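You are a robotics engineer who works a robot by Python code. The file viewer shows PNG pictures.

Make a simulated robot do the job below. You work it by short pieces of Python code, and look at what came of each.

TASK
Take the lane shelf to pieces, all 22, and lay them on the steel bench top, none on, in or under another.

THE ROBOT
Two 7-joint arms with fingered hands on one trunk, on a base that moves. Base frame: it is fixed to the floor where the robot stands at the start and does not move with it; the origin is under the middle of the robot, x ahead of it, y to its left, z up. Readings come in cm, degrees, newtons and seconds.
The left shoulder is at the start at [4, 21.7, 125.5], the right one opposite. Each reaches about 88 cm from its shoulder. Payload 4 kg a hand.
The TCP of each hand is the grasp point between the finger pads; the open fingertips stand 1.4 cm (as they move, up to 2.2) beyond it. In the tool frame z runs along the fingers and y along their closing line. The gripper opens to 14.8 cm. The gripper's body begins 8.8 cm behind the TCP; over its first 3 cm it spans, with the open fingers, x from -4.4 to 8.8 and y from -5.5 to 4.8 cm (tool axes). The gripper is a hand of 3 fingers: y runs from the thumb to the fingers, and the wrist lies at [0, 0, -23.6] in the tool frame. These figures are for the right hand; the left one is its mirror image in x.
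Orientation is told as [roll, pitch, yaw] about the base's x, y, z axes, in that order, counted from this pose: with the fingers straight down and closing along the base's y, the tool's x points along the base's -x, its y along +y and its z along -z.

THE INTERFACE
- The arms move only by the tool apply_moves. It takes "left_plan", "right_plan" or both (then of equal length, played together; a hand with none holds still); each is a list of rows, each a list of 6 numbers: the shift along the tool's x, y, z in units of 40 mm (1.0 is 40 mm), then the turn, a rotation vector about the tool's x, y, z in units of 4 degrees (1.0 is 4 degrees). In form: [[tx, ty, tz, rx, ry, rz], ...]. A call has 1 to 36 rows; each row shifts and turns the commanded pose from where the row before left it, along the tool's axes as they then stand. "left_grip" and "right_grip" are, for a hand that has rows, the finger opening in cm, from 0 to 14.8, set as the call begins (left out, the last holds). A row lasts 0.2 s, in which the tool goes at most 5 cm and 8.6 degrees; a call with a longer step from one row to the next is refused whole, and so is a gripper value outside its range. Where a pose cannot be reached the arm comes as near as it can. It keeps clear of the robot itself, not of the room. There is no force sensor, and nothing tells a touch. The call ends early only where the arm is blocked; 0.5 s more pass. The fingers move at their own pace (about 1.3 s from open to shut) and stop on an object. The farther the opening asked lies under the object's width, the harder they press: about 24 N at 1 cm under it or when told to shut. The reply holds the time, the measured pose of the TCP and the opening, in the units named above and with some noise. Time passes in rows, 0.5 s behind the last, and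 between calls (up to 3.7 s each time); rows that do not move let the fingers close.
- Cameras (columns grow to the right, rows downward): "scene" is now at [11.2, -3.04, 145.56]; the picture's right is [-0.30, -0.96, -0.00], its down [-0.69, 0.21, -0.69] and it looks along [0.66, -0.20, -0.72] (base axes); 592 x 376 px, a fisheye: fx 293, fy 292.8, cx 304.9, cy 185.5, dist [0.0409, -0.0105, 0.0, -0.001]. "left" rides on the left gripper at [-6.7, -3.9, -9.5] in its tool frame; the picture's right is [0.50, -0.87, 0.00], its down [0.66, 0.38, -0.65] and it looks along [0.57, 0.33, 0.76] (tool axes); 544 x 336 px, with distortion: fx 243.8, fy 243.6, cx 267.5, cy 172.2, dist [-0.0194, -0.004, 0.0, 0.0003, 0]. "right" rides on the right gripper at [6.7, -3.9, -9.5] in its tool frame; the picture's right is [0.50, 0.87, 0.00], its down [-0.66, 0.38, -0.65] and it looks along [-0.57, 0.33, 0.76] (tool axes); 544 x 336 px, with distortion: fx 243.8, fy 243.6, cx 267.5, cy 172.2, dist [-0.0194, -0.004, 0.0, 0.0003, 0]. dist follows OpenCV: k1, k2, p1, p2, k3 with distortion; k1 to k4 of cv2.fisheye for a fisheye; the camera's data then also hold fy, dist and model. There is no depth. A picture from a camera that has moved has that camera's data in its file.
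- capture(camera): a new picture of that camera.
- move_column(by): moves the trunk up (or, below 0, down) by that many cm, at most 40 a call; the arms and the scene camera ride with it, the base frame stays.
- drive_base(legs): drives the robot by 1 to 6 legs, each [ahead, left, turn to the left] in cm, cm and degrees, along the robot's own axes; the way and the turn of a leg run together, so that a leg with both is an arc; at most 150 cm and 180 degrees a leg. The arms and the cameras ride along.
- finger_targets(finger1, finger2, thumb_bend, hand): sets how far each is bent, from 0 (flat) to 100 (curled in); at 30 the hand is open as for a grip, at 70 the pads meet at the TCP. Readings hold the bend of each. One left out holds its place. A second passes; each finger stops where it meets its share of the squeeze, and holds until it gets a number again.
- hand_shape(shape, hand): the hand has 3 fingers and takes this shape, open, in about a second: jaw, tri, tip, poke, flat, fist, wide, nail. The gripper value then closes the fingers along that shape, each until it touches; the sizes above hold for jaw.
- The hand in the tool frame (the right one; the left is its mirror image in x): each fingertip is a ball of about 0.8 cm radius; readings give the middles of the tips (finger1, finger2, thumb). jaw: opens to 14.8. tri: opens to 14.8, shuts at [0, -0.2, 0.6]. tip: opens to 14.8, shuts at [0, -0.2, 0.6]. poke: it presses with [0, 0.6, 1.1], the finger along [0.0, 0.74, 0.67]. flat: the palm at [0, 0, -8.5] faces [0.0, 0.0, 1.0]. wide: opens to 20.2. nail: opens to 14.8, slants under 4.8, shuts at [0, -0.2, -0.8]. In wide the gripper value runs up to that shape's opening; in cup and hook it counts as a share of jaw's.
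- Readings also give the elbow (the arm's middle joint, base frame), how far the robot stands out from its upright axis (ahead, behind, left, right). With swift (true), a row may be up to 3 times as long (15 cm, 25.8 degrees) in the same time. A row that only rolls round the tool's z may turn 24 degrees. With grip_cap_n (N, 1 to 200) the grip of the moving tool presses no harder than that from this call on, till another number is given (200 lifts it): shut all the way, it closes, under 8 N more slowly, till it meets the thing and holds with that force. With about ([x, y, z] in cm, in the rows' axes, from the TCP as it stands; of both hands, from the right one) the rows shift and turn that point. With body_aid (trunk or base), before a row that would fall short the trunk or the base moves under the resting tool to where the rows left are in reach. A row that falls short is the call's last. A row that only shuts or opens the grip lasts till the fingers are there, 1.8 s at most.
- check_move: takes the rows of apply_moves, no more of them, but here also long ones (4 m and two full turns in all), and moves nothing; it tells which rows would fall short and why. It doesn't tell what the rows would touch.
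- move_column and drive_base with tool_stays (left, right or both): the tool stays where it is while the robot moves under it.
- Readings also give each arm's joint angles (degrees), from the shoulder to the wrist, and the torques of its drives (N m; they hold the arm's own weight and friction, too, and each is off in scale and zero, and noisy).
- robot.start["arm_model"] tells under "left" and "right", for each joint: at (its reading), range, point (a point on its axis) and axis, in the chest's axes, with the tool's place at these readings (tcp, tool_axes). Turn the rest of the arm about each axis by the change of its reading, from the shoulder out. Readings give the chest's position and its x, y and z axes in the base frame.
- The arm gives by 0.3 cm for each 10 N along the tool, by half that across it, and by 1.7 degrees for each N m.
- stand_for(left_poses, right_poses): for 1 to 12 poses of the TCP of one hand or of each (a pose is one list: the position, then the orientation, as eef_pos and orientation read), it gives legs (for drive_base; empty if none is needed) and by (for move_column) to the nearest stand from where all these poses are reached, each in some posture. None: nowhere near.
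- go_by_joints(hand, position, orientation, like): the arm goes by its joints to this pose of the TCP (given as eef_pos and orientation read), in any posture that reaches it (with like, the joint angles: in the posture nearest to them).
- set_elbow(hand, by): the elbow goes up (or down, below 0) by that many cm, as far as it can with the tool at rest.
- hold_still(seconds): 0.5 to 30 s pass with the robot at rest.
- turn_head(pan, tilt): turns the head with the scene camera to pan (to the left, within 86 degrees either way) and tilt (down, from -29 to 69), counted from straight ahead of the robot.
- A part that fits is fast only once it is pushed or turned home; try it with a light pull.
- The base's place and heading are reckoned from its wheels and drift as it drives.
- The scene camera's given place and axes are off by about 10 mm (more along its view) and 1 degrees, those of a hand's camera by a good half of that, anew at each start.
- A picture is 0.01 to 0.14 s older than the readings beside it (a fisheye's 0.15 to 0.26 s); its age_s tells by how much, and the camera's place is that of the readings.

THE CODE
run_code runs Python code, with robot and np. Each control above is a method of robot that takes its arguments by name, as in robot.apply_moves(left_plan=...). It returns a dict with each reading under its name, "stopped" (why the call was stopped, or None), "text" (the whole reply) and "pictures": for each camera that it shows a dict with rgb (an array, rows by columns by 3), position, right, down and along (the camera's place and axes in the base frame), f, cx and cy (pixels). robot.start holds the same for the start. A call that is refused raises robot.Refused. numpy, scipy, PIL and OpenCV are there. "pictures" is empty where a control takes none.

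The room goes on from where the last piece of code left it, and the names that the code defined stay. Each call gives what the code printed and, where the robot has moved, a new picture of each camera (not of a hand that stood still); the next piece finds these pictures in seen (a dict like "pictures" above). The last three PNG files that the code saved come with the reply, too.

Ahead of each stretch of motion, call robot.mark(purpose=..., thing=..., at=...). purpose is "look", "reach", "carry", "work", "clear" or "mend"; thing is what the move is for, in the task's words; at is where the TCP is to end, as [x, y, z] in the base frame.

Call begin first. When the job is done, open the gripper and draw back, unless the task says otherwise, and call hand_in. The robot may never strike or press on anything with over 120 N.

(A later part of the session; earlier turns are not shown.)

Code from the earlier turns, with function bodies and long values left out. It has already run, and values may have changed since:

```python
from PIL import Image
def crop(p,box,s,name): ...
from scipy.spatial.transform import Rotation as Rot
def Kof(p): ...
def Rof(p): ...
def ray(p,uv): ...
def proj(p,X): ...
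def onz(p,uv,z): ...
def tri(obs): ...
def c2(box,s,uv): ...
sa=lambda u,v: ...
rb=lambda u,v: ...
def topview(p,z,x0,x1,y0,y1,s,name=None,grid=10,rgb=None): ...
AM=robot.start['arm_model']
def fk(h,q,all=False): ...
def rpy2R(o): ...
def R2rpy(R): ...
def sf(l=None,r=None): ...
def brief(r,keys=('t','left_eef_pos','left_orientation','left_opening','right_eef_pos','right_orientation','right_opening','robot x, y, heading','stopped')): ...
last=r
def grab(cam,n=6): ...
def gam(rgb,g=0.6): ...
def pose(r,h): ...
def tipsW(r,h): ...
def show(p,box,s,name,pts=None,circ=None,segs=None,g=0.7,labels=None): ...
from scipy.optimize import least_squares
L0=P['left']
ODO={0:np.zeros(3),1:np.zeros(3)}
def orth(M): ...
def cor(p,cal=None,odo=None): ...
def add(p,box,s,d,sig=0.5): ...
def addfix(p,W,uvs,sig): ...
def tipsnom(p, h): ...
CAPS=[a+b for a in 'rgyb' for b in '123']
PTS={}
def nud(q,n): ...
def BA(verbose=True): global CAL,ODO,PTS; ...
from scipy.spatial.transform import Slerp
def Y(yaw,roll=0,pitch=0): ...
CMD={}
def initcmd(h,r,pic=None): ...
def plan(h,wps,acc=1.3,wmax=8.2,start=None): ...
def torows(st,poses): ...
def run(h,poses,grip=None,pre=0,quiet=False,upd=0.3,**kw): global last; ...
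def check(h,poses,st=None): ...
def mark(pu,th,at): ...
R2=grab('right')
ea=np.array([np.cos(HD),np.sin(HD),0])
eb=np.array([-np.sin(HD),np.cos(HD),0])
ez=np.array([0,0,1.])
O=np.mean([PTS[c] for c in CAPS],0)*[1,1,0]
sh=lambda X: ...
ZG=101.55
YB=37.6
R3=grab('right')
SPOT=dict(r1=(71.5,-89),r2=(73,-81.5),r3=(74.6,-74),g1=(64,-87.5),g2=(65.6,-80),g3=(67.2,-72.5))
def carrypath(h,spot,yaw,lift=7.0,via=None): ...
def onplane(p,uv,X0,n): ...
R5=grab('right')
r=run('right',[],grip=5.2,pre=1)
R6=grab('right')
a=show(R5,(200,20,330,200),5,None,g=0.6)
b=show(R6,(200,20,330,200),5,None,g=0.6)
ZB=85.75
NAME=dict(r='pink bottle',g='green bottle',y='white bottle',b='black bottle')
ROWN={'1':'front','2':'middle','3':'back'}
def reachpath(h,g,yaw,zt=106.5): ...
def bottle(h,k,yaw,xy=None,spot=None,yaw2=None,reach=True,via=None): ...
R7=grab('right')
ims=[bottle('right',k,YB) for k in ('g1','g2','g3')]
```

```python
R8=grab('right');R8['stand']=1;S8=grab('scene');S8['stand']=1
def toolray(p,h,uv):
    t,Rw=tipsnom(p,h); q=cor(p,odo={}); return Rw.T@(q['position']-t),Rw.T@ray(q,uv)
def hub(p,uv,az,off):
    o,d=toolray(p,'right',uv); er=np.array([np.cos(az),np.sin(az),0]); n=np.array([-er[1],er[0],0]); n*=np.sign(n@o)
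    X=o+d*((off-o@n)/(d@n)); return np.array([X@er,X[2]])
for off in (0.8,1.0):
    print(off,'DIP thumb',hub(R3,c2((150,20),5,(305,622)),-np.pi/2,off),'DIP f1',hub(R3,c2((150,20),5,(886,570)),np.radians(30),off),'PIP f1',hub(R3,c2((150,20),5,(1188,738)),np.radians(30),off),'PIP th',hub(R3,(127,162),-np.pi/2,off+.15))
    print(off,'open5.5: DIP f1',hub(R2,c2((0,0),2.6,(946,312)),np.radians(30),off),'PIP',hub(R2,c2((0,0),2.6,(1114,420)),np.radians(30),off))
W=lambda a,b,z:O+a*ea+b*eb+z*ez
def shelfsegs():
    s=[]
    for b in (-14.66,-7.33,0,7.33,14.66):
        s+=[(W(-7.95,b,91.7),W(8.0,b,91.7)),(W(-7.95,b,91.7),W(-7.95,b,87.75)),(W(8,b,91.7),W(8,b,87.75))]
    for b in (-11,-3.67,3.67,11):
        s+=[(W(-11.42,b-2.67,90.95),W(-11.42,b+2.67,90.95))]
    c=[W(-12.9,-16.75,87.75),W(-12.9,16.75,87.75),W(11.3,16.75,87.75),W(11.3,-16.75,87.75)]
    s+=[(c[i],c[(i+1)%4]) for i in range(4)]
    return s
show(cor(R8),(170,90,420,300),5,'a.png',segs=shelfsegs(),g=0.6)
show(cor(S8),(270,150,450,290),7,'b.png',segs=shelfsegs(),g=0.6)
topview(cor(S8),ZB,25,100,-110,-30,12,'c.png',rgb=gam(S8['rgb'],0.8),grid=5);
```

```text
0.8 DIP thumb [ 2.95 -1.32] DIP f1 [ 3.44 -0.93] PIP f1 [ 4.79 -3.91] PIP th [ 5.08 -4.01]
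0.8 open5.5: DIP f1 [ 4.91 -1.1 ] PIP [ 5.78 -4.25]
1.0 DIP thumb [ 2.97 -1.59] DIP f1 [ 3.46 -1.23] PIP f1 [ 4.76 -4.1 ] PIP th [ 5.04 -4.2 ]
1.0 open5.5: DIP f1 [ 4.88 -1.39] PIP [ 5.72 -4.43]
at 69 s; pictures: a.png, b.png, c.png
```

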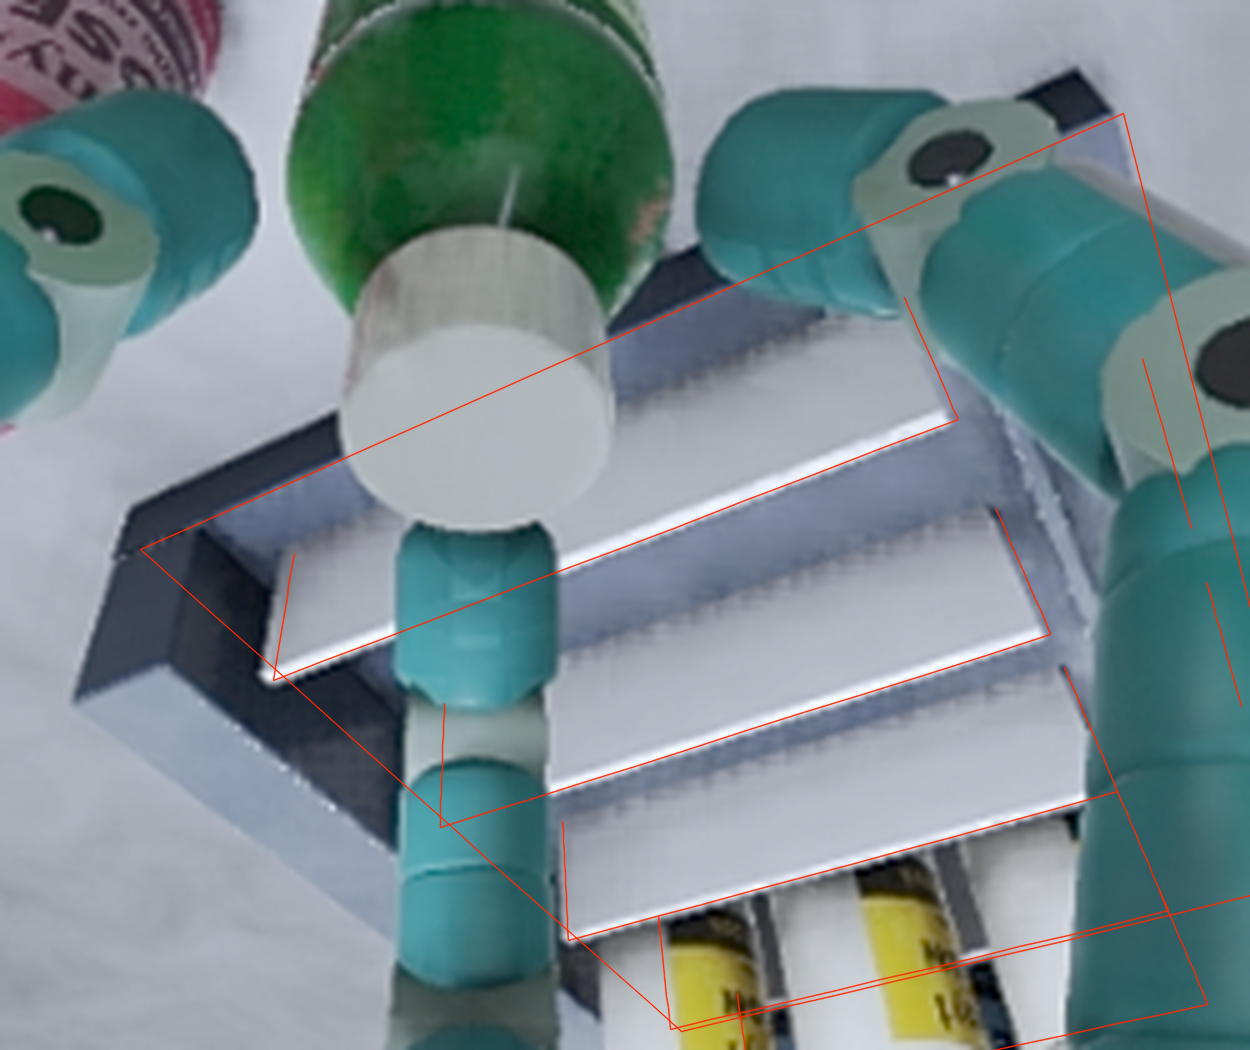

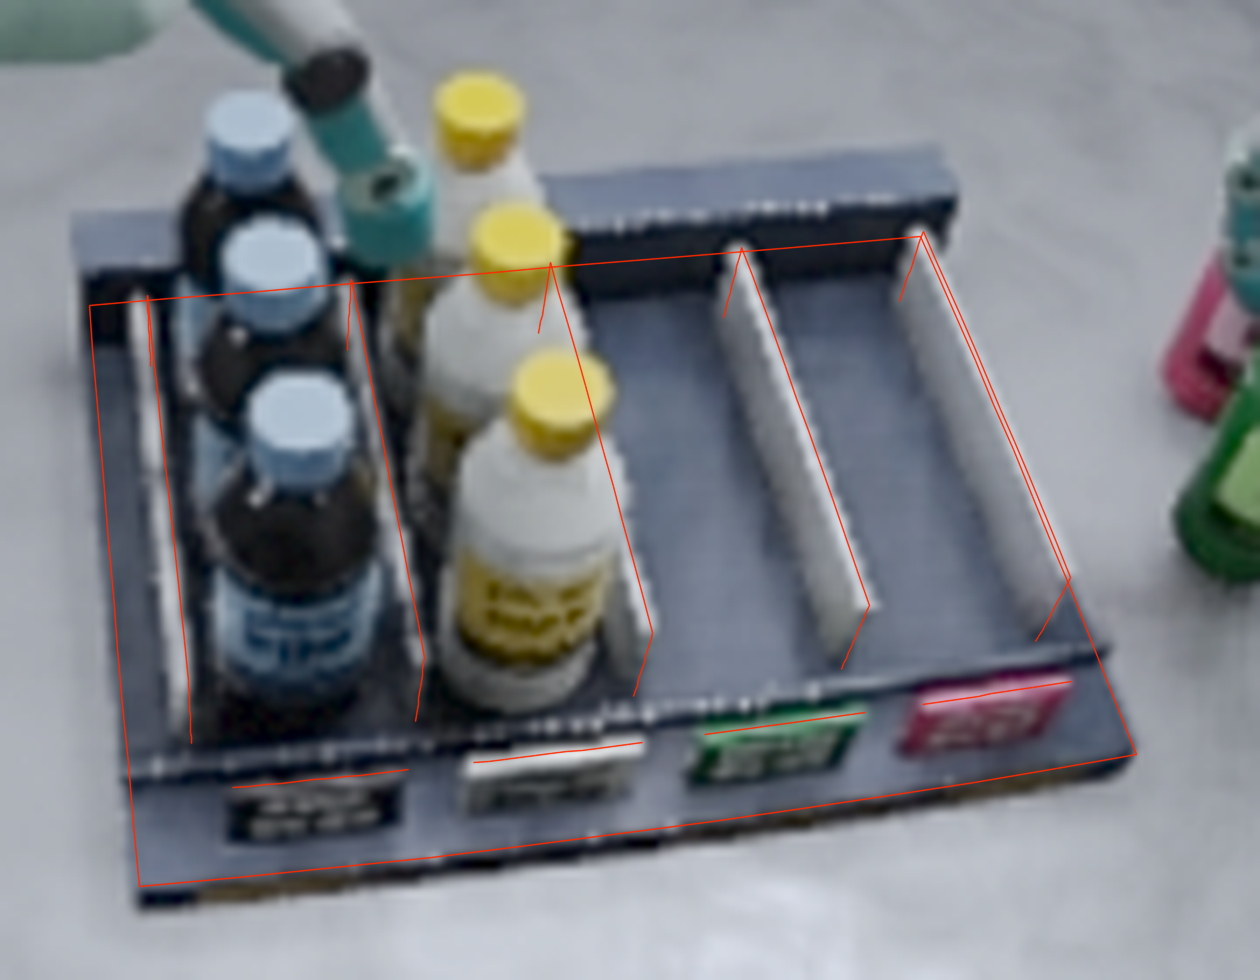

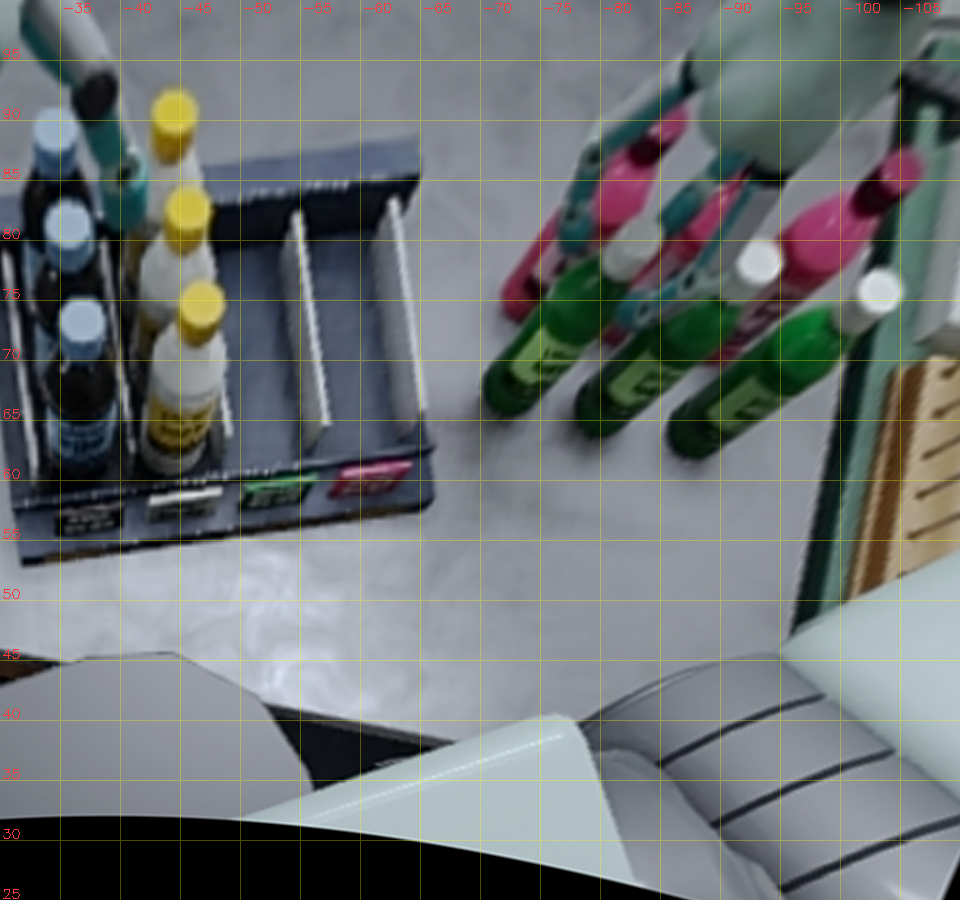

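```python
BU=np.array([np.cos(np.radians(-11.8)),np.sin(np.radians(-11.8)),0]); BV=np.array([-BU[1],BU[0],0]); B0=np.array([32.3,-92.4,0])
Bn=lambda u,v,z=0:B0+u*BU+v*BV+z*ez
bn=lambda X:np.array([(np.r_[X[:2],0]-B0)@BU,(np.r_[X[:2],0]-B0)@BV])
BOT={k:(np.array(SPOT[k]),ZB) for k in SPOT}; BOT.update({k:(PTS[k][:2].copy(),87.75) for k in CAPS if k[0] in 'yb'})
DB=dict(D1=14.66,D2=7.33,D3=0,D4=-7.33,D5=-14.66); TB=dict(T1=11,T2=3.67,T3=-3.67,T4=-11)
INS=set(DB)|set(TB); ZDT=91.75; ZTT=90.95
def boxes():
    b={'tray':([-12.9,-16.75,ZB],[11.4,16.75,87.75]),'wall':([9.2,-16.75,87],[11.4,16.75,92.1]),'rail':([-9.6,-16.75,87],[-9.0,16.75,89.1])}
    for k in INS:
        b[k]=([-7.95,DB[k]-.25,87],[8.05,DB[k]+.25,ZDT]) if k in DB else ([-11.7,TB[k]-2.67,87],[-11.15,TB[k]+2.67,ZTT])
    return b
def handsph(h,op):
    r=op/2+0.75; out=[]
    for az in np.radians([30,150,270]):
        ch=np.array([[r,0.58,0.9],[r+1.45,-1.2,1.0],[r*.55+3.9,-4.15,1.15],[3.7,-9.3,1.3]])
        for i in range(3):
            for t in (0,.33,.66):
                c=ch[i]*(1-t)+ch[i+1]*t; out.append([c[0]*np.cos(az),c[0]*np.sin(az),c[1],c[2]])
        out.append([3.2*np.cos(az),3.2*np.sin(az),-10.6,2.1])
    out+=[[0,0,-12.5,4.3],[0,0,-17,4],[0,0,-23.6,6],[6.9*(1 if h=='right' else -1),-4,-10.7,2.2]]
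    return np.array(out)
def clear(h,poses,op,plate=None,skip=(),st=None,pr=True):
    hs=handsph(h,op); best={}
    pp=[tuple(CMD[h] if st is None else st)]+list(poses); dense=[]
    for (a,A),(b,B) in zip(pp[:-1],pp[1:]):
        s=Slerp([0,1],Rot.from_matrix([A,B]))
        dense+=[(a*(1-t)+b*t,s(t).as_matrix()) for t in (.33,.66,1)]
    for i,(p,R) in enumerate(dense):
        for nm,S in (('hand',hs),('plate',plate)):
            if S is None: continue
            X=p+S[:,:3]@R.T; rad=S[:,3]; D={'bench':X[:,2]-ZB-rad}
            L=np.c_[(X-O)@ea,(X-O)@eb,X[:,2]]
            for k,(lo,hi) in boxes().items(): D[k]=np.linalg.norm(np.maximum(np.maximum(lo-L,L-hi),0),axis=1)-rad
            for k,(c,z0) in BOT.items():
                rr=np.linalg.norm(X[:,:2]-c,axis=1)
                D[k]=np.minimum(np.hypot(np.maximum(rr-2.4,0),np.maximum(X[:,2]-z0-11.3,0)),np.hypot(np.maximum(rr-1.4,0),np.maximum(X[:,2]-z0-14.2,0)))-rad
            for k,d in D.items():
                if k in skip or (nm,k) in skip: continue
                if d.min()<best.get((nm,k),(99,))[0]: best[(nm,k)]=(d.min(),i//3)
    o=sorted(best.items(),key=lambda x:x[1][0])[:6]
    if pr: print('  clear:',', '.join('%s-%s %.1f@%d'%(*k,*v) for k,v in o))
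    return o
def platesph(Lh,top,bot,y=-0.35): return np.array([[x,y,z,0.25] for x in np.linspace(-Lh+.25,Lh-.25,9) for z in np.linspace(top+.25,bot-.25,4)])
def Rlay(phi,th): return Y(phi+90)@Rot.from_euler('x',th,degrees=True).as_matrix()
print(Rlay(-11.8,58)[:,2],Rlay(-11.8,58)[:,1])
def laypose(E,phi,th,bot,y=-0.35,t=0.5,gap=0.05):
    R=Rlay(phi,th); return np.r_[E[:2],ZB+gap]-R@np.array([0,y+t/2,bot]),R
YD=7.6
gD=lambda k,dep=1.0:W(0.03,DB[k]+0.35,ZDT-dep+0.55)
g=gD('D5'); p,R=CMD['right']
ps1=plan('right',[(np.r_[p[:2],105],R,2.5,3.5),(np.r_[g[:2],104.5],Y(YD),2.5,4.5),(g,Y(YD),0,3.5)])
clear('right',ps1,4.6,skip=('D5',))
bot=0.55+4.4
pe,Re=laypose(Bn(22.5,12.5),-11.8,58,bot); print(pe,R2rpy(Re))
ps2=plan('right',[(g+[0,0,7.5],Y(YD),3,2.5),(np.array([53,-66,98.5]),Rlay(-50,15),6,4.5),(pe+[-1,1,4.5],Rlay(-11.8,50),3,4.5),(pe,Re,0,1.5)],start=(g,Y(YD)))
clear('right',ps2,1.3,platesph(8,-0.45,bot),skip=('D5',('plate','tray')),st=(g,Y(YD)))
check('right',ps1[1::2]+[ps1[-1]]+ps2); print(len(ps2))
```

```text
[ 0.83 -0.17 -0.53] [-0.52  0.11 -0.85]
  clear: hand-g3 0.7@0, hand-tray 2.1@11, hand-r3 2.8@0, hand-g2 3.4@0, hand-D4 3.5@11, hand-r2 3.8@0
[ 52.72 -83.9   88.34] [-58.    0.   78.2]
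  clear: plate-bench 0.1@18, hand-bench 0.8@18, plate-rail 1.0@0, plate-wall 1.2@0, hand-tray 2.4@0, plate-T4 3.3@2
26 right hand would fall short: row 16, 17, 18, 19, 20, 21, 22, 23, 24, 25, 26 (row 16: joint 4 at its end (1 is at the shoulder); short by 1.9 cm and 5.0 degrees; another posture of the arm reaches the last pose; with body_aid the robot looks for a place from which the rows are in reach)
right fingertips at the last pose, as now bent (base frame): [[51.7, -86.7, 86.6], [52.9, -81.0, 86.6], [55.0, -84.4, 90.9]]
19
at 69 s; pictures: scene
```

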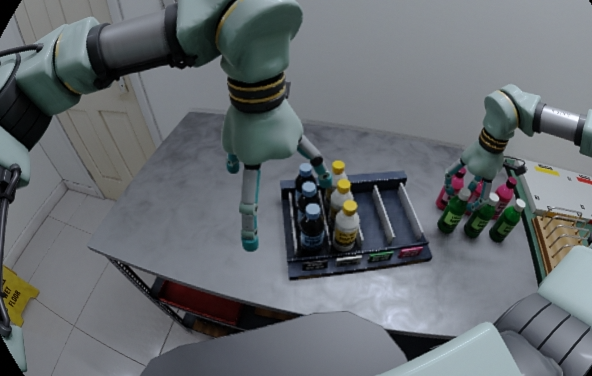

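```python
for q4 in (120,130,135,140,144):
    q=list(AM['right']['at']);q[3]=q4;_,_,pts=fk('right',q,True);print(q4,round(np.linalg.norm(pts[5]-pts[1]),1),end='; ')
print()
g=gD('D5'); p,R=CMD['right']
ps=plan('right',[(np.r_[p[:2],105],R,2.8,3.5),(np.r_[g[:2],104.5],Y(YD),0,4.5)])
clear('right',ps,5.2)
mark('reach','right divider',g); run('right',ps)
R9=grab('right');R9['stand']=1;S9=grab('scene');S9['stand']=1
before=last
r=robot.drive_base(legs=[[0,0,-30]],tool_stays='both'); last=r; print(r['text']); brief(before)
```

```text
120 38.1; 130 33.6; 135 31.2; 140 28.8; 144 26.9; 
  clear: hand-g3 1.0@0, hand-r3 2.7@0, hand-g2 3.4@0, hand-r2 3.6@0, hand-D5 9.7@0, hand-g1 10.0@0
t 71.7 n 9 right [ 69.72 -60.97 104.51] [-0.1, 0.1, 7.5] open 5.1 err [0.03 0.01 0.01] [-0.11  0.09 -0.1 ] q [-44.6, 119.4, 31.2, 104.6, -97.0, 81.7, 108.3]  
t: 74.8
left_eef_pos: [52.25, -30.38, 115.81]
left_orientation: [0.1, 0.3, 18.6]
left_opening: 14.8
left_shape: jaw
left_bend: [30.0, 30.0, 30.0]
left_fingertips: [[-7.1, 4.14, 0.56], [7.11, 4.15, 0.59], [0.0, -8.24, 0.57]]
left_joint angles: [108.7, 21.3, -84.6, 114.9, -106.8, 114.4, -15.2]
left_joint torques: [16.1, 0.35, 6.03, -2.4, 0.13, -0.02, -0.06]
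left_elbow: [50.65, -2.63, 137.14]
right_eef_pos: [69.46, -61.65, 104.67]
right_orientation: [-0.1, 0.2, 7.3]
right_opening: 5.1
right_shape: jaw
right_bend: [56.0, 56.0, 56.0]
right_fingertips: [[2.87, 1.73, 0.59], [-2.93, 1.74, 0.63], [-0.08, -3.42, 0.57]]
right_joint angles: [-61.5, 144.7, 45.8, 88.3, -86.1, 78.2, 99.9]
right_joint torques: [19.7, 3.25, 4.63, -1.9, 0.1, 0.18, 0.03]
right_elbow: [47.1, -75.82, 138.57]
trunk travel left (down, up): [-42.5, 8.1]
robot x, y, heading: [13.92, -35.12, 1.2]
stands out: [61.2, 27.6, 37.9, 49.3]
chest position: [14.73, -35.52, 125.42]
chest axes: [[0.9998, 0.0191, -0.0048], [-0.0191, 0.9998, 0.0007], [0.0048, -0.0006, 1.0]]
head pan, tilt: [-17.2, 45.8]
cut short: leg 1
t 71.7 | left_eef_pos [52.19, -30.19, 116.01] | left_orientation [0.1, 0.1, 19.1] | left_opening 14.8 | right_eef_pos [69.72, -60.97, 104.51] | right_orientation [-0.1, 0.1, 7.5] | right_opening 5.1 | robot x, y, heading [13.9, -35.17, 19.1] | stopped None
at 75 s; pictures: scene, right
```

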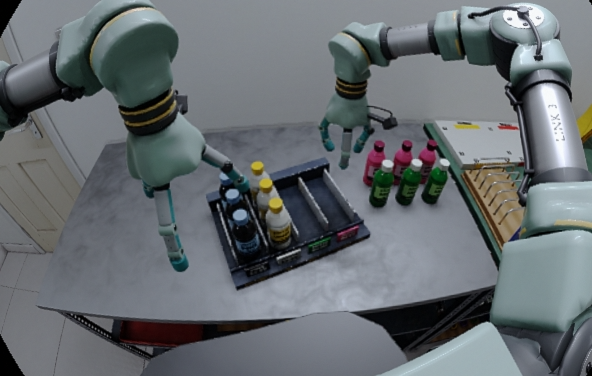

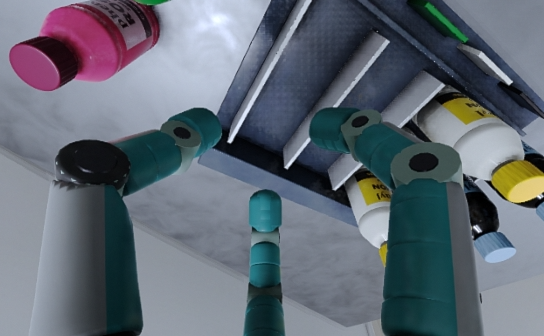

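```python
CUR=2; ODO[2]=np.zeros(3)
R10=grab('right');R10['stand']=2;S10=grab('scene');S10['stand']=2;L10=grab('left');L10['stand']=2
for h,pic in (('right',R10),('left',L10)):
    initcmd(h,last); t,Rw=tipsnom(pic,h); print(CMD[h][0],t); CMD[h][0]=(CMD[h][0]+t)/2
g=gD('D5')
ps1=plan('right',[(g,Y(YD),0,3.5)]); check('right',ps1)
ps2=plan('right',[(g+[0,0,7.5],Y(YD),3,2.5),(np.array([53,-66,98.5]),Rlay(-50,15),6,4.5),(pe+[-1,1,4.5],Rlay(-11.8,50),3,4.5),(pe,Re,0,1.5)],start=(g,Y(YD)))
check('right',ps1+ps2)
def chest(r=None,dz=0,dyaw=0):
    r=r or last; A=np.array(r['chest axes']).T; c=np.array(r['chest position'])+[0,0,dz]; b=np.r_[r['robot x, y, heading'][:2],0]
    Rz=Rot.from_euler('z',dyaw,degrees=True).as_matrix(); return Rz@(c-b)+b,Rz@A
print(np.array(last['chest axes']), chest()[0]+chest()[1]@fk('right',last['right_joint angles'])[0], chest()[0]+chest()[1].T@fk('right',last['right_joint angles'])[0])
a=show(cor(R9),(130,0,544,280),3.4,'a.png',segs=shelfsegs(),g=0.6)
a=show(cor(R10),(130,0,544,280),3.4,'b.png',segs=shelfsegs(),g=0.6)
a=show(cor(S10),(190,130,460,300),5.2,'c.png',segs=shelfsegs(),g=0.6)
```

```text
[ 69.46 -61.65 104.67] [ 69.39 -61.42 104.44]
[ 52.25 -30.38 115.81] [ 52.36 -30.27 115.76]
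7 right hand would fall short: row 4, 5, 6 (row 4: joint 1, 2 at its end (1 is at the shoulder); short by 2.9 cm and 0.0 degrees; another posture of the arm reaches the last pose; with body_aid the robot looks for a place from which the rows are in reach)
right fingertips at the last pose, as now bent (base frame): [[66.7, -59.6, 90.7], [72.4, -58.8, 90.7], [70.2, -64.3, 90.7]]
26 right hand would fall short: row 4, 5, 6, 18, 19, 20, 21, 22, 23, 24, 25, 26 (row 4: joint 1, 2 at its end (1 is at the shoulder); short by 2.9 cm and 0.0 degrees; another posture of the arm reaches the last pose; with body_aid the robot looks for a place from which the rows are in reach)
right fingertips at the last pose, as now bent (base frame): [[51.8, -86.6, 86.5], [53.0, -80.9, 86.5], [55.1, -84.3, 90.9]]
[[ 1.    0.02 -0.  ]
 [-0.02  1.    0.  ]
 [ 0.   -0.    1.  ]] [ 69.1  -61.25 104.88] [ 68.27 -63.34 105.44]
at 75 s; pictures: scene, a.png, b.png, c.png
```

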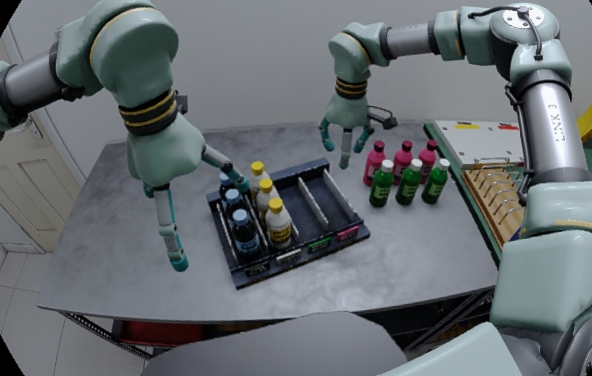

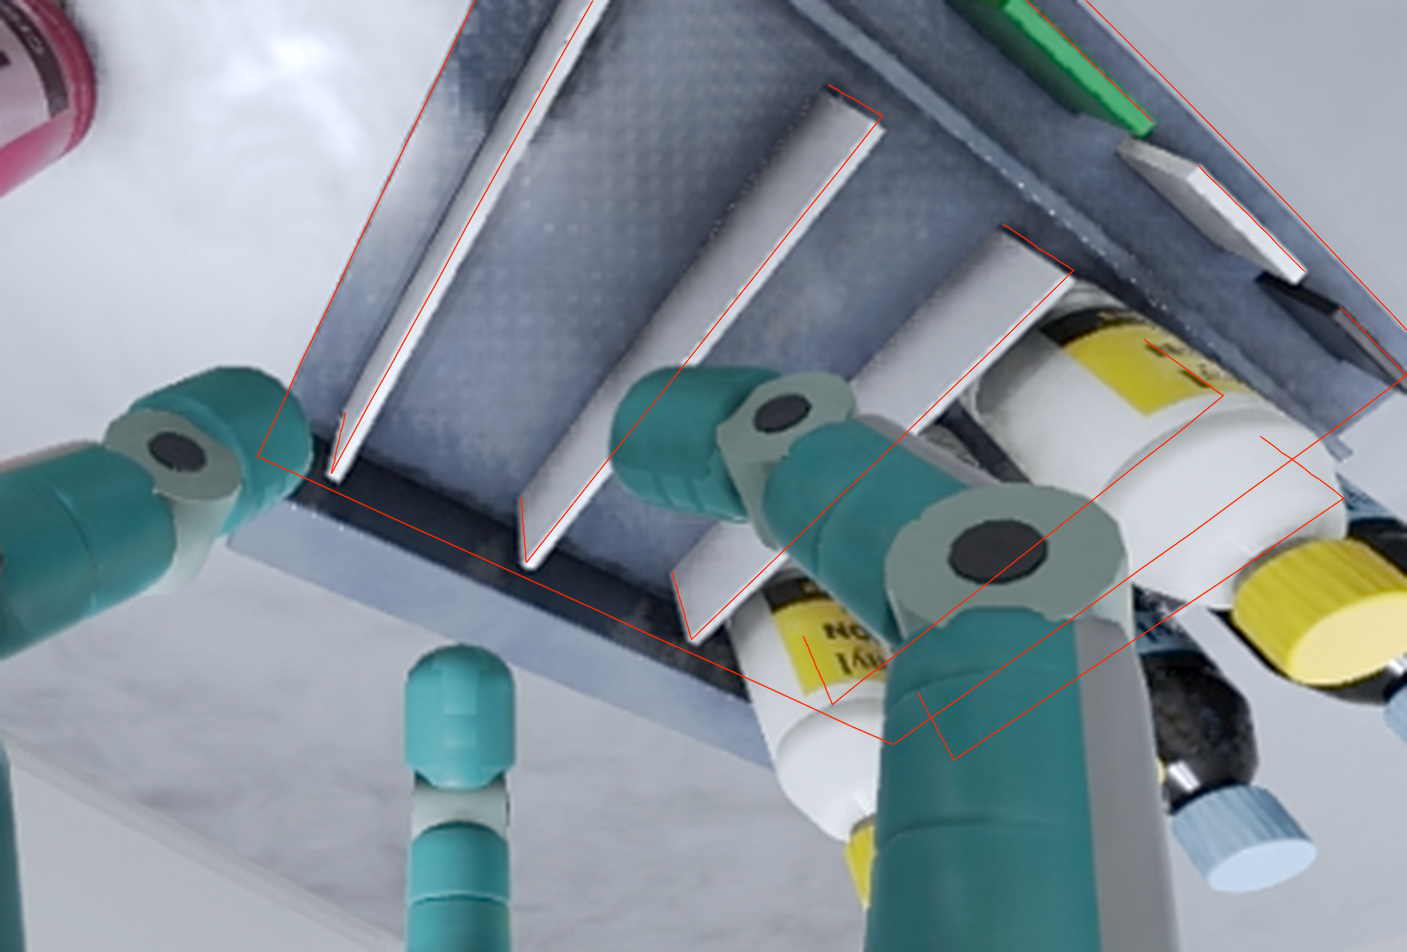

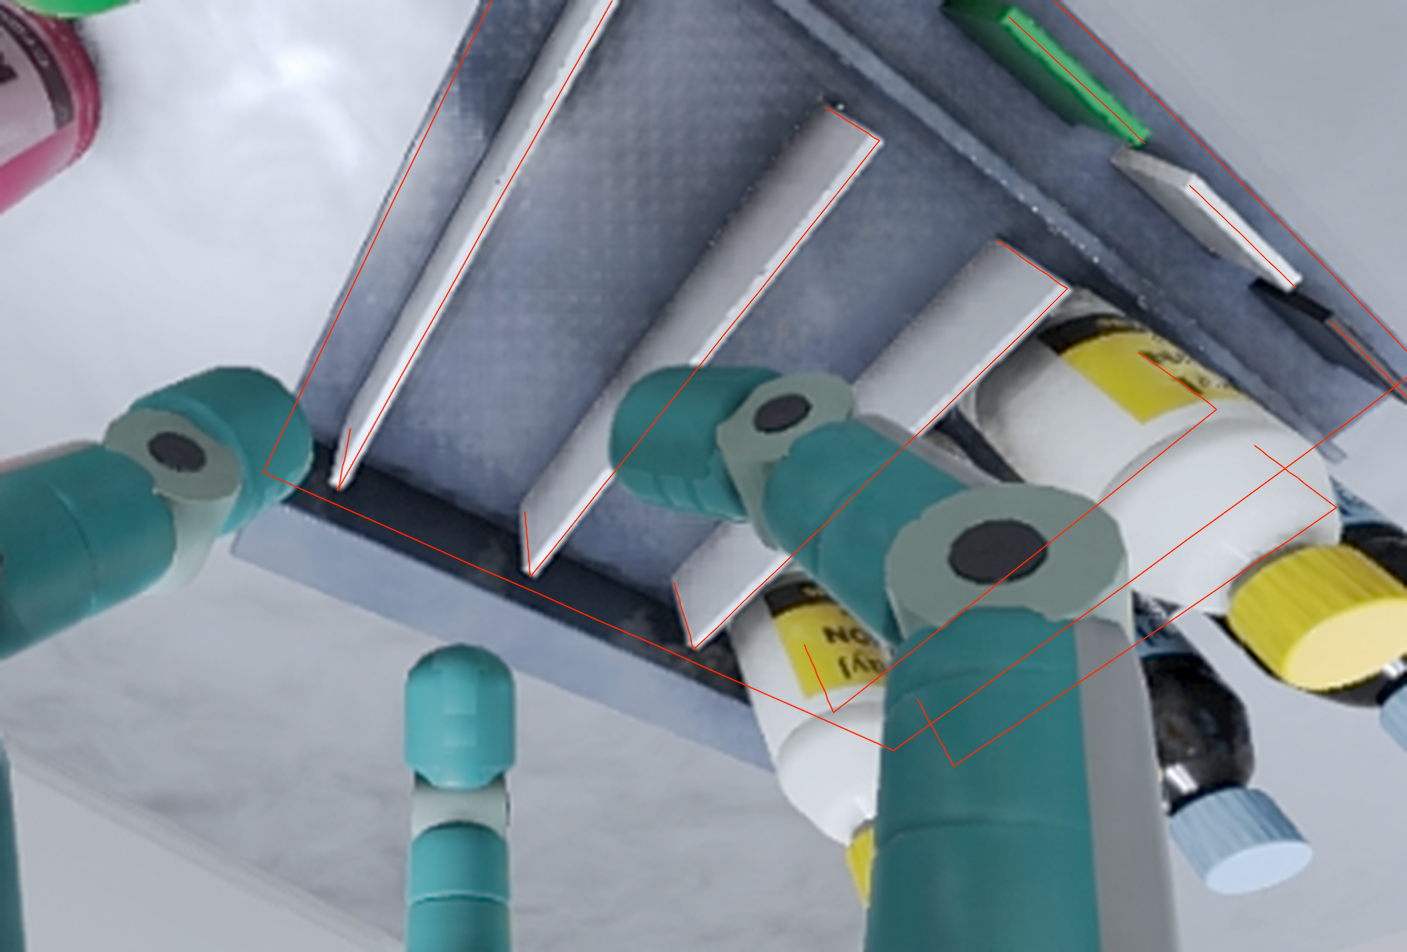

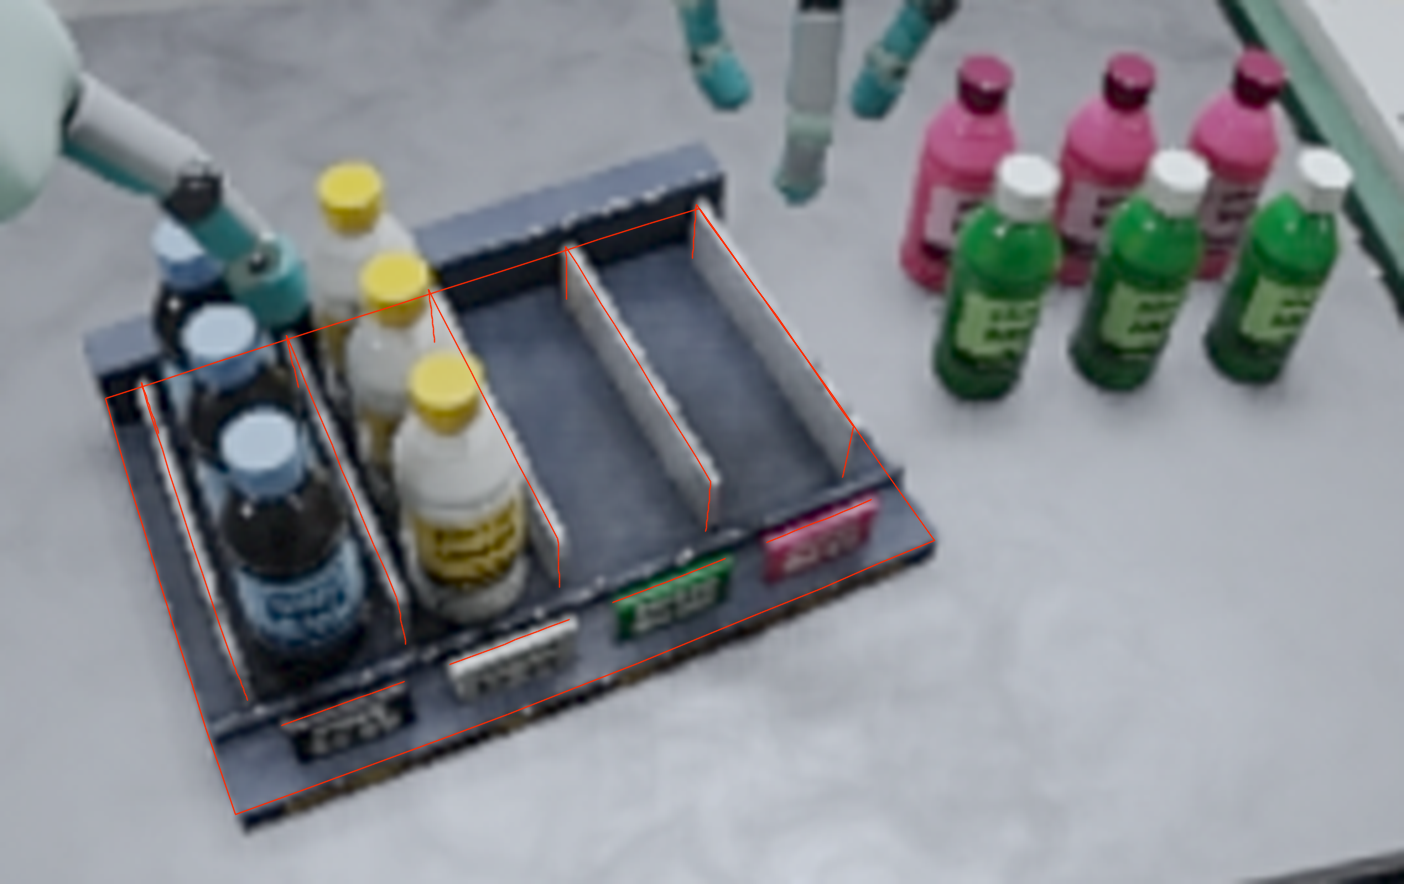

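```python
def ik(h,p,R,q0,ch,elb=None):
    c,A=ch; pl=A.T@(p-c); Rl=A.T@R
    def f(q):
        x,M,pts=fk(h,q,True); e=np.r_[x-pl,20*Rot.from_matrix(M@Rl.T).as_rotvec()]
        return np.r_[e,1e-3*(q-q0)] if elb is None else np.r_[e,20*np.radians((swiv(h,pts)-elb+180)%360-180)]
    s=least_squares(f,np.array(q0,float),method='lm'); return s.x,np.abs(s.fun[:6]).max()
def swiv(h,pts):  # 0 = elbow straight down, 90 = out, 180 = up
    n=pts[5]-pts[1];n/=np.linalg.norm(n);e=pts[3]-pts[1];d=np.array([0,0,-1.]);d-=n*(d@n);d/=np.linalg.norm(d)
    o=np.cross(n,d)*(1 if h=='left' else -1); return np.degrees(np.arctan2(e@o,e@d))
RG=np.array(AM['right']['range'])
def wrap(q): return (np.array(q)+180)%360-180
def marg(q): q=wrap(q); return np.minimum(q-RG[:,0],RG[:,1]-q)
def family(h,p,R,ch,sw=range(20,161,20)):
    for e in sw:
        best=None
        for q0 in ([60,40,-60,90,-100,90,0],[60,40,-60,90,-30,60,60],[20,60,-30,110,-60,60,0]):
            q,er=ik(h,p,R,np.array(q0,float),ch,e); q=wrap(q)
            if er<0.2 and q[3]>10 and q[5]>0: best=q;break
        if best is None: print('  ',e,'none');continue
        q=best; alt=wrap([q[0]+180,180-q[1],q[2]+180,*q[3:]])
        if abs(q[1])>90: q,alt=alt,q
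        print('  ',e,q.round(0),'m %.0f'%marg(q).min(),'| alt',alt[:3].round(0),'m %.0f'%marg(alt).min())
ch=chest(); print('now',swiv('right',fk('right',last['right_joint angles'],True)[2]),swiv('left',fk('left',last['left_joint angles'],True)[2]))
YT=97.6
gT=lambda k,dep=0.9:W(-11.42-0.35,TB[k],ZTT-dep+0.55)
for nm,p,R in [('D5',gD('D5'),Y(YD)),('T4',gT('T4'),Y(YT)),('lay',pe,Re),('lay2',*laypose(Bn(13,12.5),-11.8,58,bot)),('layT',*laypose(Bn(20,26),-11.8,50,4))]:
    print(nm,p); family('right',p,R,ch)
```

```text
now 124.6598157146174 94.75058790213087
D5 [ 69.69 -60.98  91.3 ]
   20 none
   40 [ 48.  26. -30.  84. 159. 154.  44.] m 5 | alt [-132.  154.  150.] m -66
   60 [  57.   35.  -51.   84. -166.  130.   72.] m -2 | alt [-123.  145.  129.] m -57
   80 [  70.   40.  -75.   84. -140.  109.   90.] m 24 | alt [-110.  140.  105.] m -44
   100 [  85.   41. -101.   84. -119.   89.  101.] m 45 | alt [-95. 139.  79.] m -29
   120 [  98.   36. -126.   84.  -98.   70.  107.] m 21 | alt [-82. 144.  54.] m -16
   140 [ 108.   27. -147.   84.  -75.   54.  105.] m -0 | alt [-72. 153.  33.] m -6
   160 [ 113.   17. -166.   84.  -46.   40.   94.] m -19 | alt [-67. 163.  14.] m -16
T4 [ 57.56 -59.26  90.6 ]
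   20 none
   40 none
   60 [  43.   42.  -45.  114. -173.  142.   -8.] m -9 | alt [-137.  138.  135.] m -71
   80 [  61.   50.  -72.  114. -146.  113.   17.] m 18 | alt [-119.  130.  108.] m -53
   100 [  84.   51. -103.  114. -128.   89.   33.] m 30 | alt [-96. 129.  77.] m -30
   120 [ 103.   44. -131.  114. -113.   66.   44.] m 16 | alt [-77. 136.  49.] m -11
   140 [ 114.   32. -152.  114. -100.   44.   52.] m -5 | alt [-66. 148.  28.] m -1
   160 [ 119.   19. -168.  114.  -82.   23.   52.] m -21 | alt [-61. 161.  12.] m -14
lay [ 52.72 -83.9   88.34]
   20 [ -13.    8.   46.  123. -162.   76.  -45.] m 2 | alt [ 167.  172. -134.] m -25
   40 [ -23.   19.   36.  123. -161.   62.  -22.] m 3 | alt [ 157.  161. -144.] m -14
   60 [ -32.   32.   26.  123. -167.   50.    4.] m -3 | alt [ 148.  148. -154.] m -7
   80 [-39.  46.  18. 123. 178.  43.  35.] m -14 | alt [ 141.  134. -162.] m -15
   100 [-46.  61.  10. 123. 158.  43.  67.] m 6 | alt [ 134.  119. -170.] m -23
   120 [-49.  76.   0. 123. 140.  51.  93.] m 17 | alt [ 131.  104. -180.] m -33
   140 [  79.   88. -141.  123.  127.   63.  111.] m 6 | alt [-101.   92.   39.] m -35
   160 none
lay2 [ 43.42 -81.95  88.34]
   20 [ -17.   -5.   62.  132. -154.   86.  -63.] m 10 | alt [ 163. -175. -118.] m -152
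   40 [ -30.    4.   50.  132. -149.   67.  -42.] m 12 | alt [ 150.  176. -130.] m -29
   60 [ -41.   15.   39.  132. -153.   50.  -19.] m 11 | alt [ 139.  165. -141.] m -18
   80 [ -51.   28.   30.  132. -168.   38.   12.] m -4 | alt [ 129.  152. -150.] m -5
   100 [-60.  42.  23. 132. 164.  35.  51.] m 0 | alt [ 120.  138. -157.] m -10
   120 [-68.  57.  17. 132. 136.  43.  83.] m -2 | alt [ 112.  123. -163.] m -16
   140 [-77.  72.  13. 132. 119.  58. 101.] m -11 | alt [ 103.  108. -167.] m -20
   160 none
layT [ 54.13 -70.4   88.29]
   20 [-15.   9.  18. 138. 165.  89. -20.] m -1 | alt [ 165.  171. -162.] m -24
   40 [-19.  25.   7. 138. 162.  85.   2.] m 2 | alt [ 161.  155. -173.] m -26
   60 [-19.  41.  -5. 138. 158.  83.  24.] m 6 | alt [161. 139. 175.] m -28
   80 [-14.  56. -22. 138. 152.  84.  45.] m 6 | alt [166. 124. 158.] m -11
   100 [  8.  69. -53. 138. 146.  86.  65.] m 6 | alt [-172.  111.  127.] m -106
   120 [  56.   72. -111.  138.  141.   91.   83.] m 6 | alt [-124.  108.   69.] m -58
   140 [  87.   61. -151.  138.  136.   97.  100.] m -4 | alt [-93. 119.  29.] m -27
   160 [  95.   46. -170.  138.  133.  104.  117.] m -23 | alt [-85. 134.  10.] m -19
at 75 s; pictures: none, as the robot has not moved
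```

```python
def chk(h,poses,dz=0):
    o=robot.check_move(**{h+'_plan':torows(CMD[h],[(p+[0,0,dz],R) for p,R in poses])}); return o['text'].split('\n')[0][:330]
g=gD('D5')
for phi in (-11.8,10,30,45):
    pe,Re=laypose(Bn(22,15),phi,58,bot); pe2,Re2=laypose(Bn(13,15),phi,58,bot)
    back=-Re[:,2]*4+[0,0,1]
    seq=[(g,Y(YD)),(g+[0,0,7.5],Y(YD)),(np.array([54,-68,98.5]),Rlay(phi-40,12)),(pe+[-1,1,4.5],Rlay(phi,48)),(pe,Re),(pe+back,Re),
         (np.array([54,-68,100]),Rlay(phi-40,12)),(gD('D4')+[0,0,6],Y(YD)),(gD('D4'),Y(YD)),(gD('D4')+[0,0,7.5],Y(YD)),(np.array([52,-68,98.5]),Rlay(phi-40,12)),(pe2+[0,0,4],Rlay(phi,48)),(pe2,Re2)]
    for dz in (13.3,17):
        print(phi,dz,chk('right',seq,dz))
for phi in (10,30):
    pe,Re=laypose(Bn(22,15),phi,58,bot); print(phi,pe); family('right',pe,Re,chest(dz=-13.3))
```

```text
-11.8 13.3 right hand would fall short: row 4, 5, 6, 7, 8, 9, 10, 12, 13 (row 4: joint 4 at its end (1 is at the shoulder); short by 6.9 cm and 27.0 degrees; the last pose is in reach with the trunk moved by -30.0 cm; with body_aid the robot looks for a place from which the rows are in reach)
-11.8 17 right hand would fall short: row 4, 5, 6, 7, 8, 9, 10, 12, 13 (row 4: joint 4 at its end (1 is at the shoulder); short by 5.8 cm and 23.0 degrees; the last pose is in reach with the trunk moved by -30.0 cm; with body_aid the robot looks for a place from which the rows are in reach)
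10 13.3 right hand would fall short: row 7, 12, 13 (row 7: joint 4 at its end (1 is at the shoulder); short by 12.0 cm and 39.0 degrees; another posture of the arm reaches the last pose; with body_aid the robot looks for a place from which the rows are in reach)
10 17 right hand would fall short: row 8, 9, 10, 12, 13 (row 8: joint 1, 2 at its end (1 is at the shoulder); short by 0.5 cm and 1.0 degrees; another posture of the arm reaches the last pose; with body_aid the robot looks for a place from which the rows are in reach)
30 13.3 right hand would fall short: row 8, 9, 10 (row 8: joint 1, 2 at its end (1 is at the shoulder); short by 0.7 cm and 2.0 degrees; another posture of the arm reaches the last pose; with body_aid the robot looks for a place from which the rows are in reach)
30 17 right hand would fall short: row 8, 9, 10 (row 8: joint 1, 2 at its end (1 is at the shoulder); short by 0.5 cm and 1.0 degrees; another posture of the arm reaches the last pose; with body_aid the robot looks for a place from which the rows are in reach)
45 13.3 right hand would fall short: row 8, 9, 10 (row 8: joint 1, 2 at its end (1 is at the shoulder); short by 0.6 cm and 2.0 degrees; another posture of the arm reaches the last pose; with body_aid the robot looks for a place from which the rows are in reach)
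45 17 right hand would fall short: row 8, 9, 10 (row 8: joint 1, 2 at its end (1 is at the shoulder); short by 0.5 cm and 2.0 degrees; another posture of the arm reaches the last pose; with body_aid the robot looks for a place from which the rows are in reach)
10 [ 52.72 -82.95  88.34]
   20 [  -6.   26.   57.  127. -150.  111.  -60.] m 14 | alt [ 174.  154. -123.] m -7
   40 [ -20.   35.   51.  127. -136.   87.  -42.] m 17 | alt [ 160.  145. -129.] m 2
   60 [ -36.   45.   48.  127. -127.   64.  -27.] m 17 | alt [ 144.  135. -132.] m 12
   80 [ -54.   55.   50.  127. -122.   43.  -11.] m 12 | alt [ 126.  125. -130.] m 17
   100 [ -79.   65.   59.  127. -129.   22.   13.] m -13 | alt [ 101.  115. -121.] m 17
   120 [-118.   70.   82.  127.  163.   12.   94.] m -52 | alt [ 62. 110. -98.] m 1
   140 none
   160 none
30 [ 53.22 -84.34  88.34]
   20 [  -1.   34.   56.  109. -141.  123.  -86.] m 23 | alt [ 179.  146. -124.] m -9
   40 [ -16.   42.   51.  109. -119.   97.  -71.] m 35 | alt [ 164.  138. -129.] m 6
   60 [ -32.   52.   48.  109. -101.   75.  -64.] m 34 | alt [ 148.  128. -132.] m 15
   80 [-51.  61.  50. 109. -82.  54. -63.] m 15 | alt [ 129.  119. -130.] m 17
   100 [-79.  69.  61. 109. -56.  36. -74.] m -13 | alt [ 101.  111. -119.] m 28
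   120 [-121.   73.   88.  109.  -12.   26. -108.] m -55 | alt [ 59. 107. -92.] m 35
   140 [-166.   70.  116.  109.   33.   33. -150.] m -100 | alt [ 14. 110. -64.] m 22
   160 [ 165.   62.  129.  109.   52.   50. -174.] m -2 | alt [-15. 118. -51.] m -2
at 75 s; pictures: scene
```

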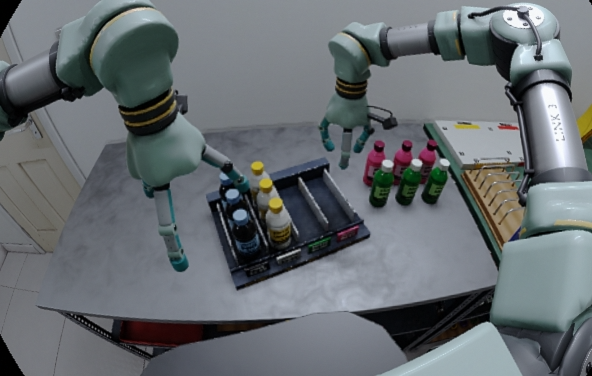

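```python
def emu(poses,heading,s=0,dz=0):
    """poses seen from another stand, moved into the present one"""
    b=np.r_[last['robot x, y, heading'][:2],0]; b2=b-s*BV
    Rz=Rot.from_euler('z',last['robot x, y, heading'][2]-heading,degrees=True).as_matrix()
    return [(Rz@(p-b2)+b-[0,0,dz],Rz@R) for p,R in poses]
for park in ([45,-85,108],[35,-85,108],[28,-85,108],[35,-90,100],[25,-90,104]):
    print(park,chk('right',[(np.array([55,-66,110.]),Y(YD)),(np.array(park,float),Y(YD)),(np.array([55,-62,100.]),Y(YD)),(gD('D4'),Y(YD))]))
print()
def layseq(g,Rg,E,phi,bot,th=58):
    pe,Re=laypose(E,phi,th,bot); return [(g+[0,0,6],Rg),(g,Rg),(g+[0,0,7.5],Rg),(pe+[0,0,8],Rlay(phi,th-15)),(pe,Re),(pe-Re[:,2]*6,Re)]
for hd,s in ((-37,2),(-32,4),(-12,0)):
    print('stand',hd,s)
    print(' bottles',chk('left',emu([(np.r_[PTS['b1'][:2],108],Y(37.6)),(np.r_[PTS['y3'][:2],101.5],Y(37.6)),(Bn(33,95,108),Y(37.6)),(Bn(33,95,99.5),Y(37.6))],hd,s)))
    for ph in (0,-20,-45):
        print(' left region',ph,chk('left',emu(layseq(gD('D1'),Y(YD),Bn(21,80),ph-11.8,bot)+layseq(gD('D2'),Y(YD),Bn(12,80),ph-11.8,bot)+layseq(gD('D3'),Y(YD),Bn(18,100),ph-11.8,bot),hd,s)))
    if hd<-20: print(' right region',chk('left',emu(layseq(gD('D5'),Y(YD),Bn(13,6),-101.8,bot)+layseq(gD('D4'),Y(YD),Bn(13,14),-101.8,bot)+layseq(gT('T4'),Y(YT),Bn(13,23),-101.8,4),hd,s)))
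show(L10,(0,0,544,336),2,'a.png');show(L0,(0,0,544,336),2,'b.png');
```

```text
[45, -85, 108] every row is in reach
[35, -85, 108] every row is in reach
[28, -85, 108] every row is in reach
[35, -90, 100] every row is in reach
[25, -90, 104] every row is in reach

stand -37 2
 bottles every row is in reach
 left region 0 left hand would fall short: row 4, 5, 6, 7, 10, 11, 12, 13, 18 (row 4: joint 4 at its end (1 is at the shoulder); short by 5.6 cm and 31.0 degrees; another posture of the arm reaches the last pose; with body_aid the robot looks for a place from which the rows are in reach)
 left region -20 left hand would fall short: row 10, 11, 12, 13 (row 10: joint 4 at its end (1 is at the shoulder); short by 14.4 cm and 35.0 degrees; another posture of the arm reaches the last pose; with body_aid the robot looks for a place from which the rows are in reach)
 left region -45 left hand would fall short: row 14, 16, 17, 18 (row 14: joint 1, 2 at its end (1 is at the shoulder); short by 1.9 cm and 0.0 degrees; another posture of the arm reaches the last pose; with body_aid the robot looks for a place from which the rows are in reach)
 right region left hand would fall short: row 13 (row 13: joint 5 at its end (1 is at the shoulder); short by 12.5 cm and 94.0 degrees; another posture of the arm reaches the last pose; with body_aid the robot looks for a place from which the rows are in reach)
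stand -32 4
 bottles every row is in reach
 left region 0 left hand would fall short: row 4, 5, 6, 7, 10, 11, 12, 13 (row 4: joint 4, 5 at its end (1 is at the shoulder); short by 2.8 cm and 16.0 degrees; another posture of the arm reaches the last pose; with body_aid the robot looks for a place from which the rows are in reach)
 left region -20 left hand would fall short: row 10, 11, 12, 13 (row 10: joint 4 at its end (1 is at the shoulder); short by 11.8 cm and 29.0 degrees; another posture of the arm reaches the last pose; with body_aid the robot looks for a place from which the rows are in reach)
 left region -45 every row is in reach
 right region every row is in reach
stand -12 0
 bottles every row is in reach
 left region 0 left hand would fall short: row 4, 5, 6, 7, 10, 11, 12, 13, 17, 18 (row 4: joint 5 at its end (1 is at the shoulder); short by 2.8 cm and 16.0 degrees; another posture of the arm reaches the last pose; with body_aid the robot looks for a place from which the rows are in reach)
 left region -20 left hand would fall short: row 10, 11, 13, 14 (row 10: joint 4 at its end (1 is at the shoulder); short by 5.1 cm and 12.0 degrees; another posture of the arm reaches the last pose; with body_aid the robot looks for a place from which the rows are in reach)
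 left region -45 left hand would fall short: row 13, 14, 15, 16, 17, 18 (row 13: joint 1, 2 at its end (1 is at the shoulder); short by 15.4 cm and 24.0 degrees; another posture of the arm reaches the last pose; with body_aid the robot looks for a place from which the rows are in reach)
at 75 s; pictures: scene, a.png, b.png
```

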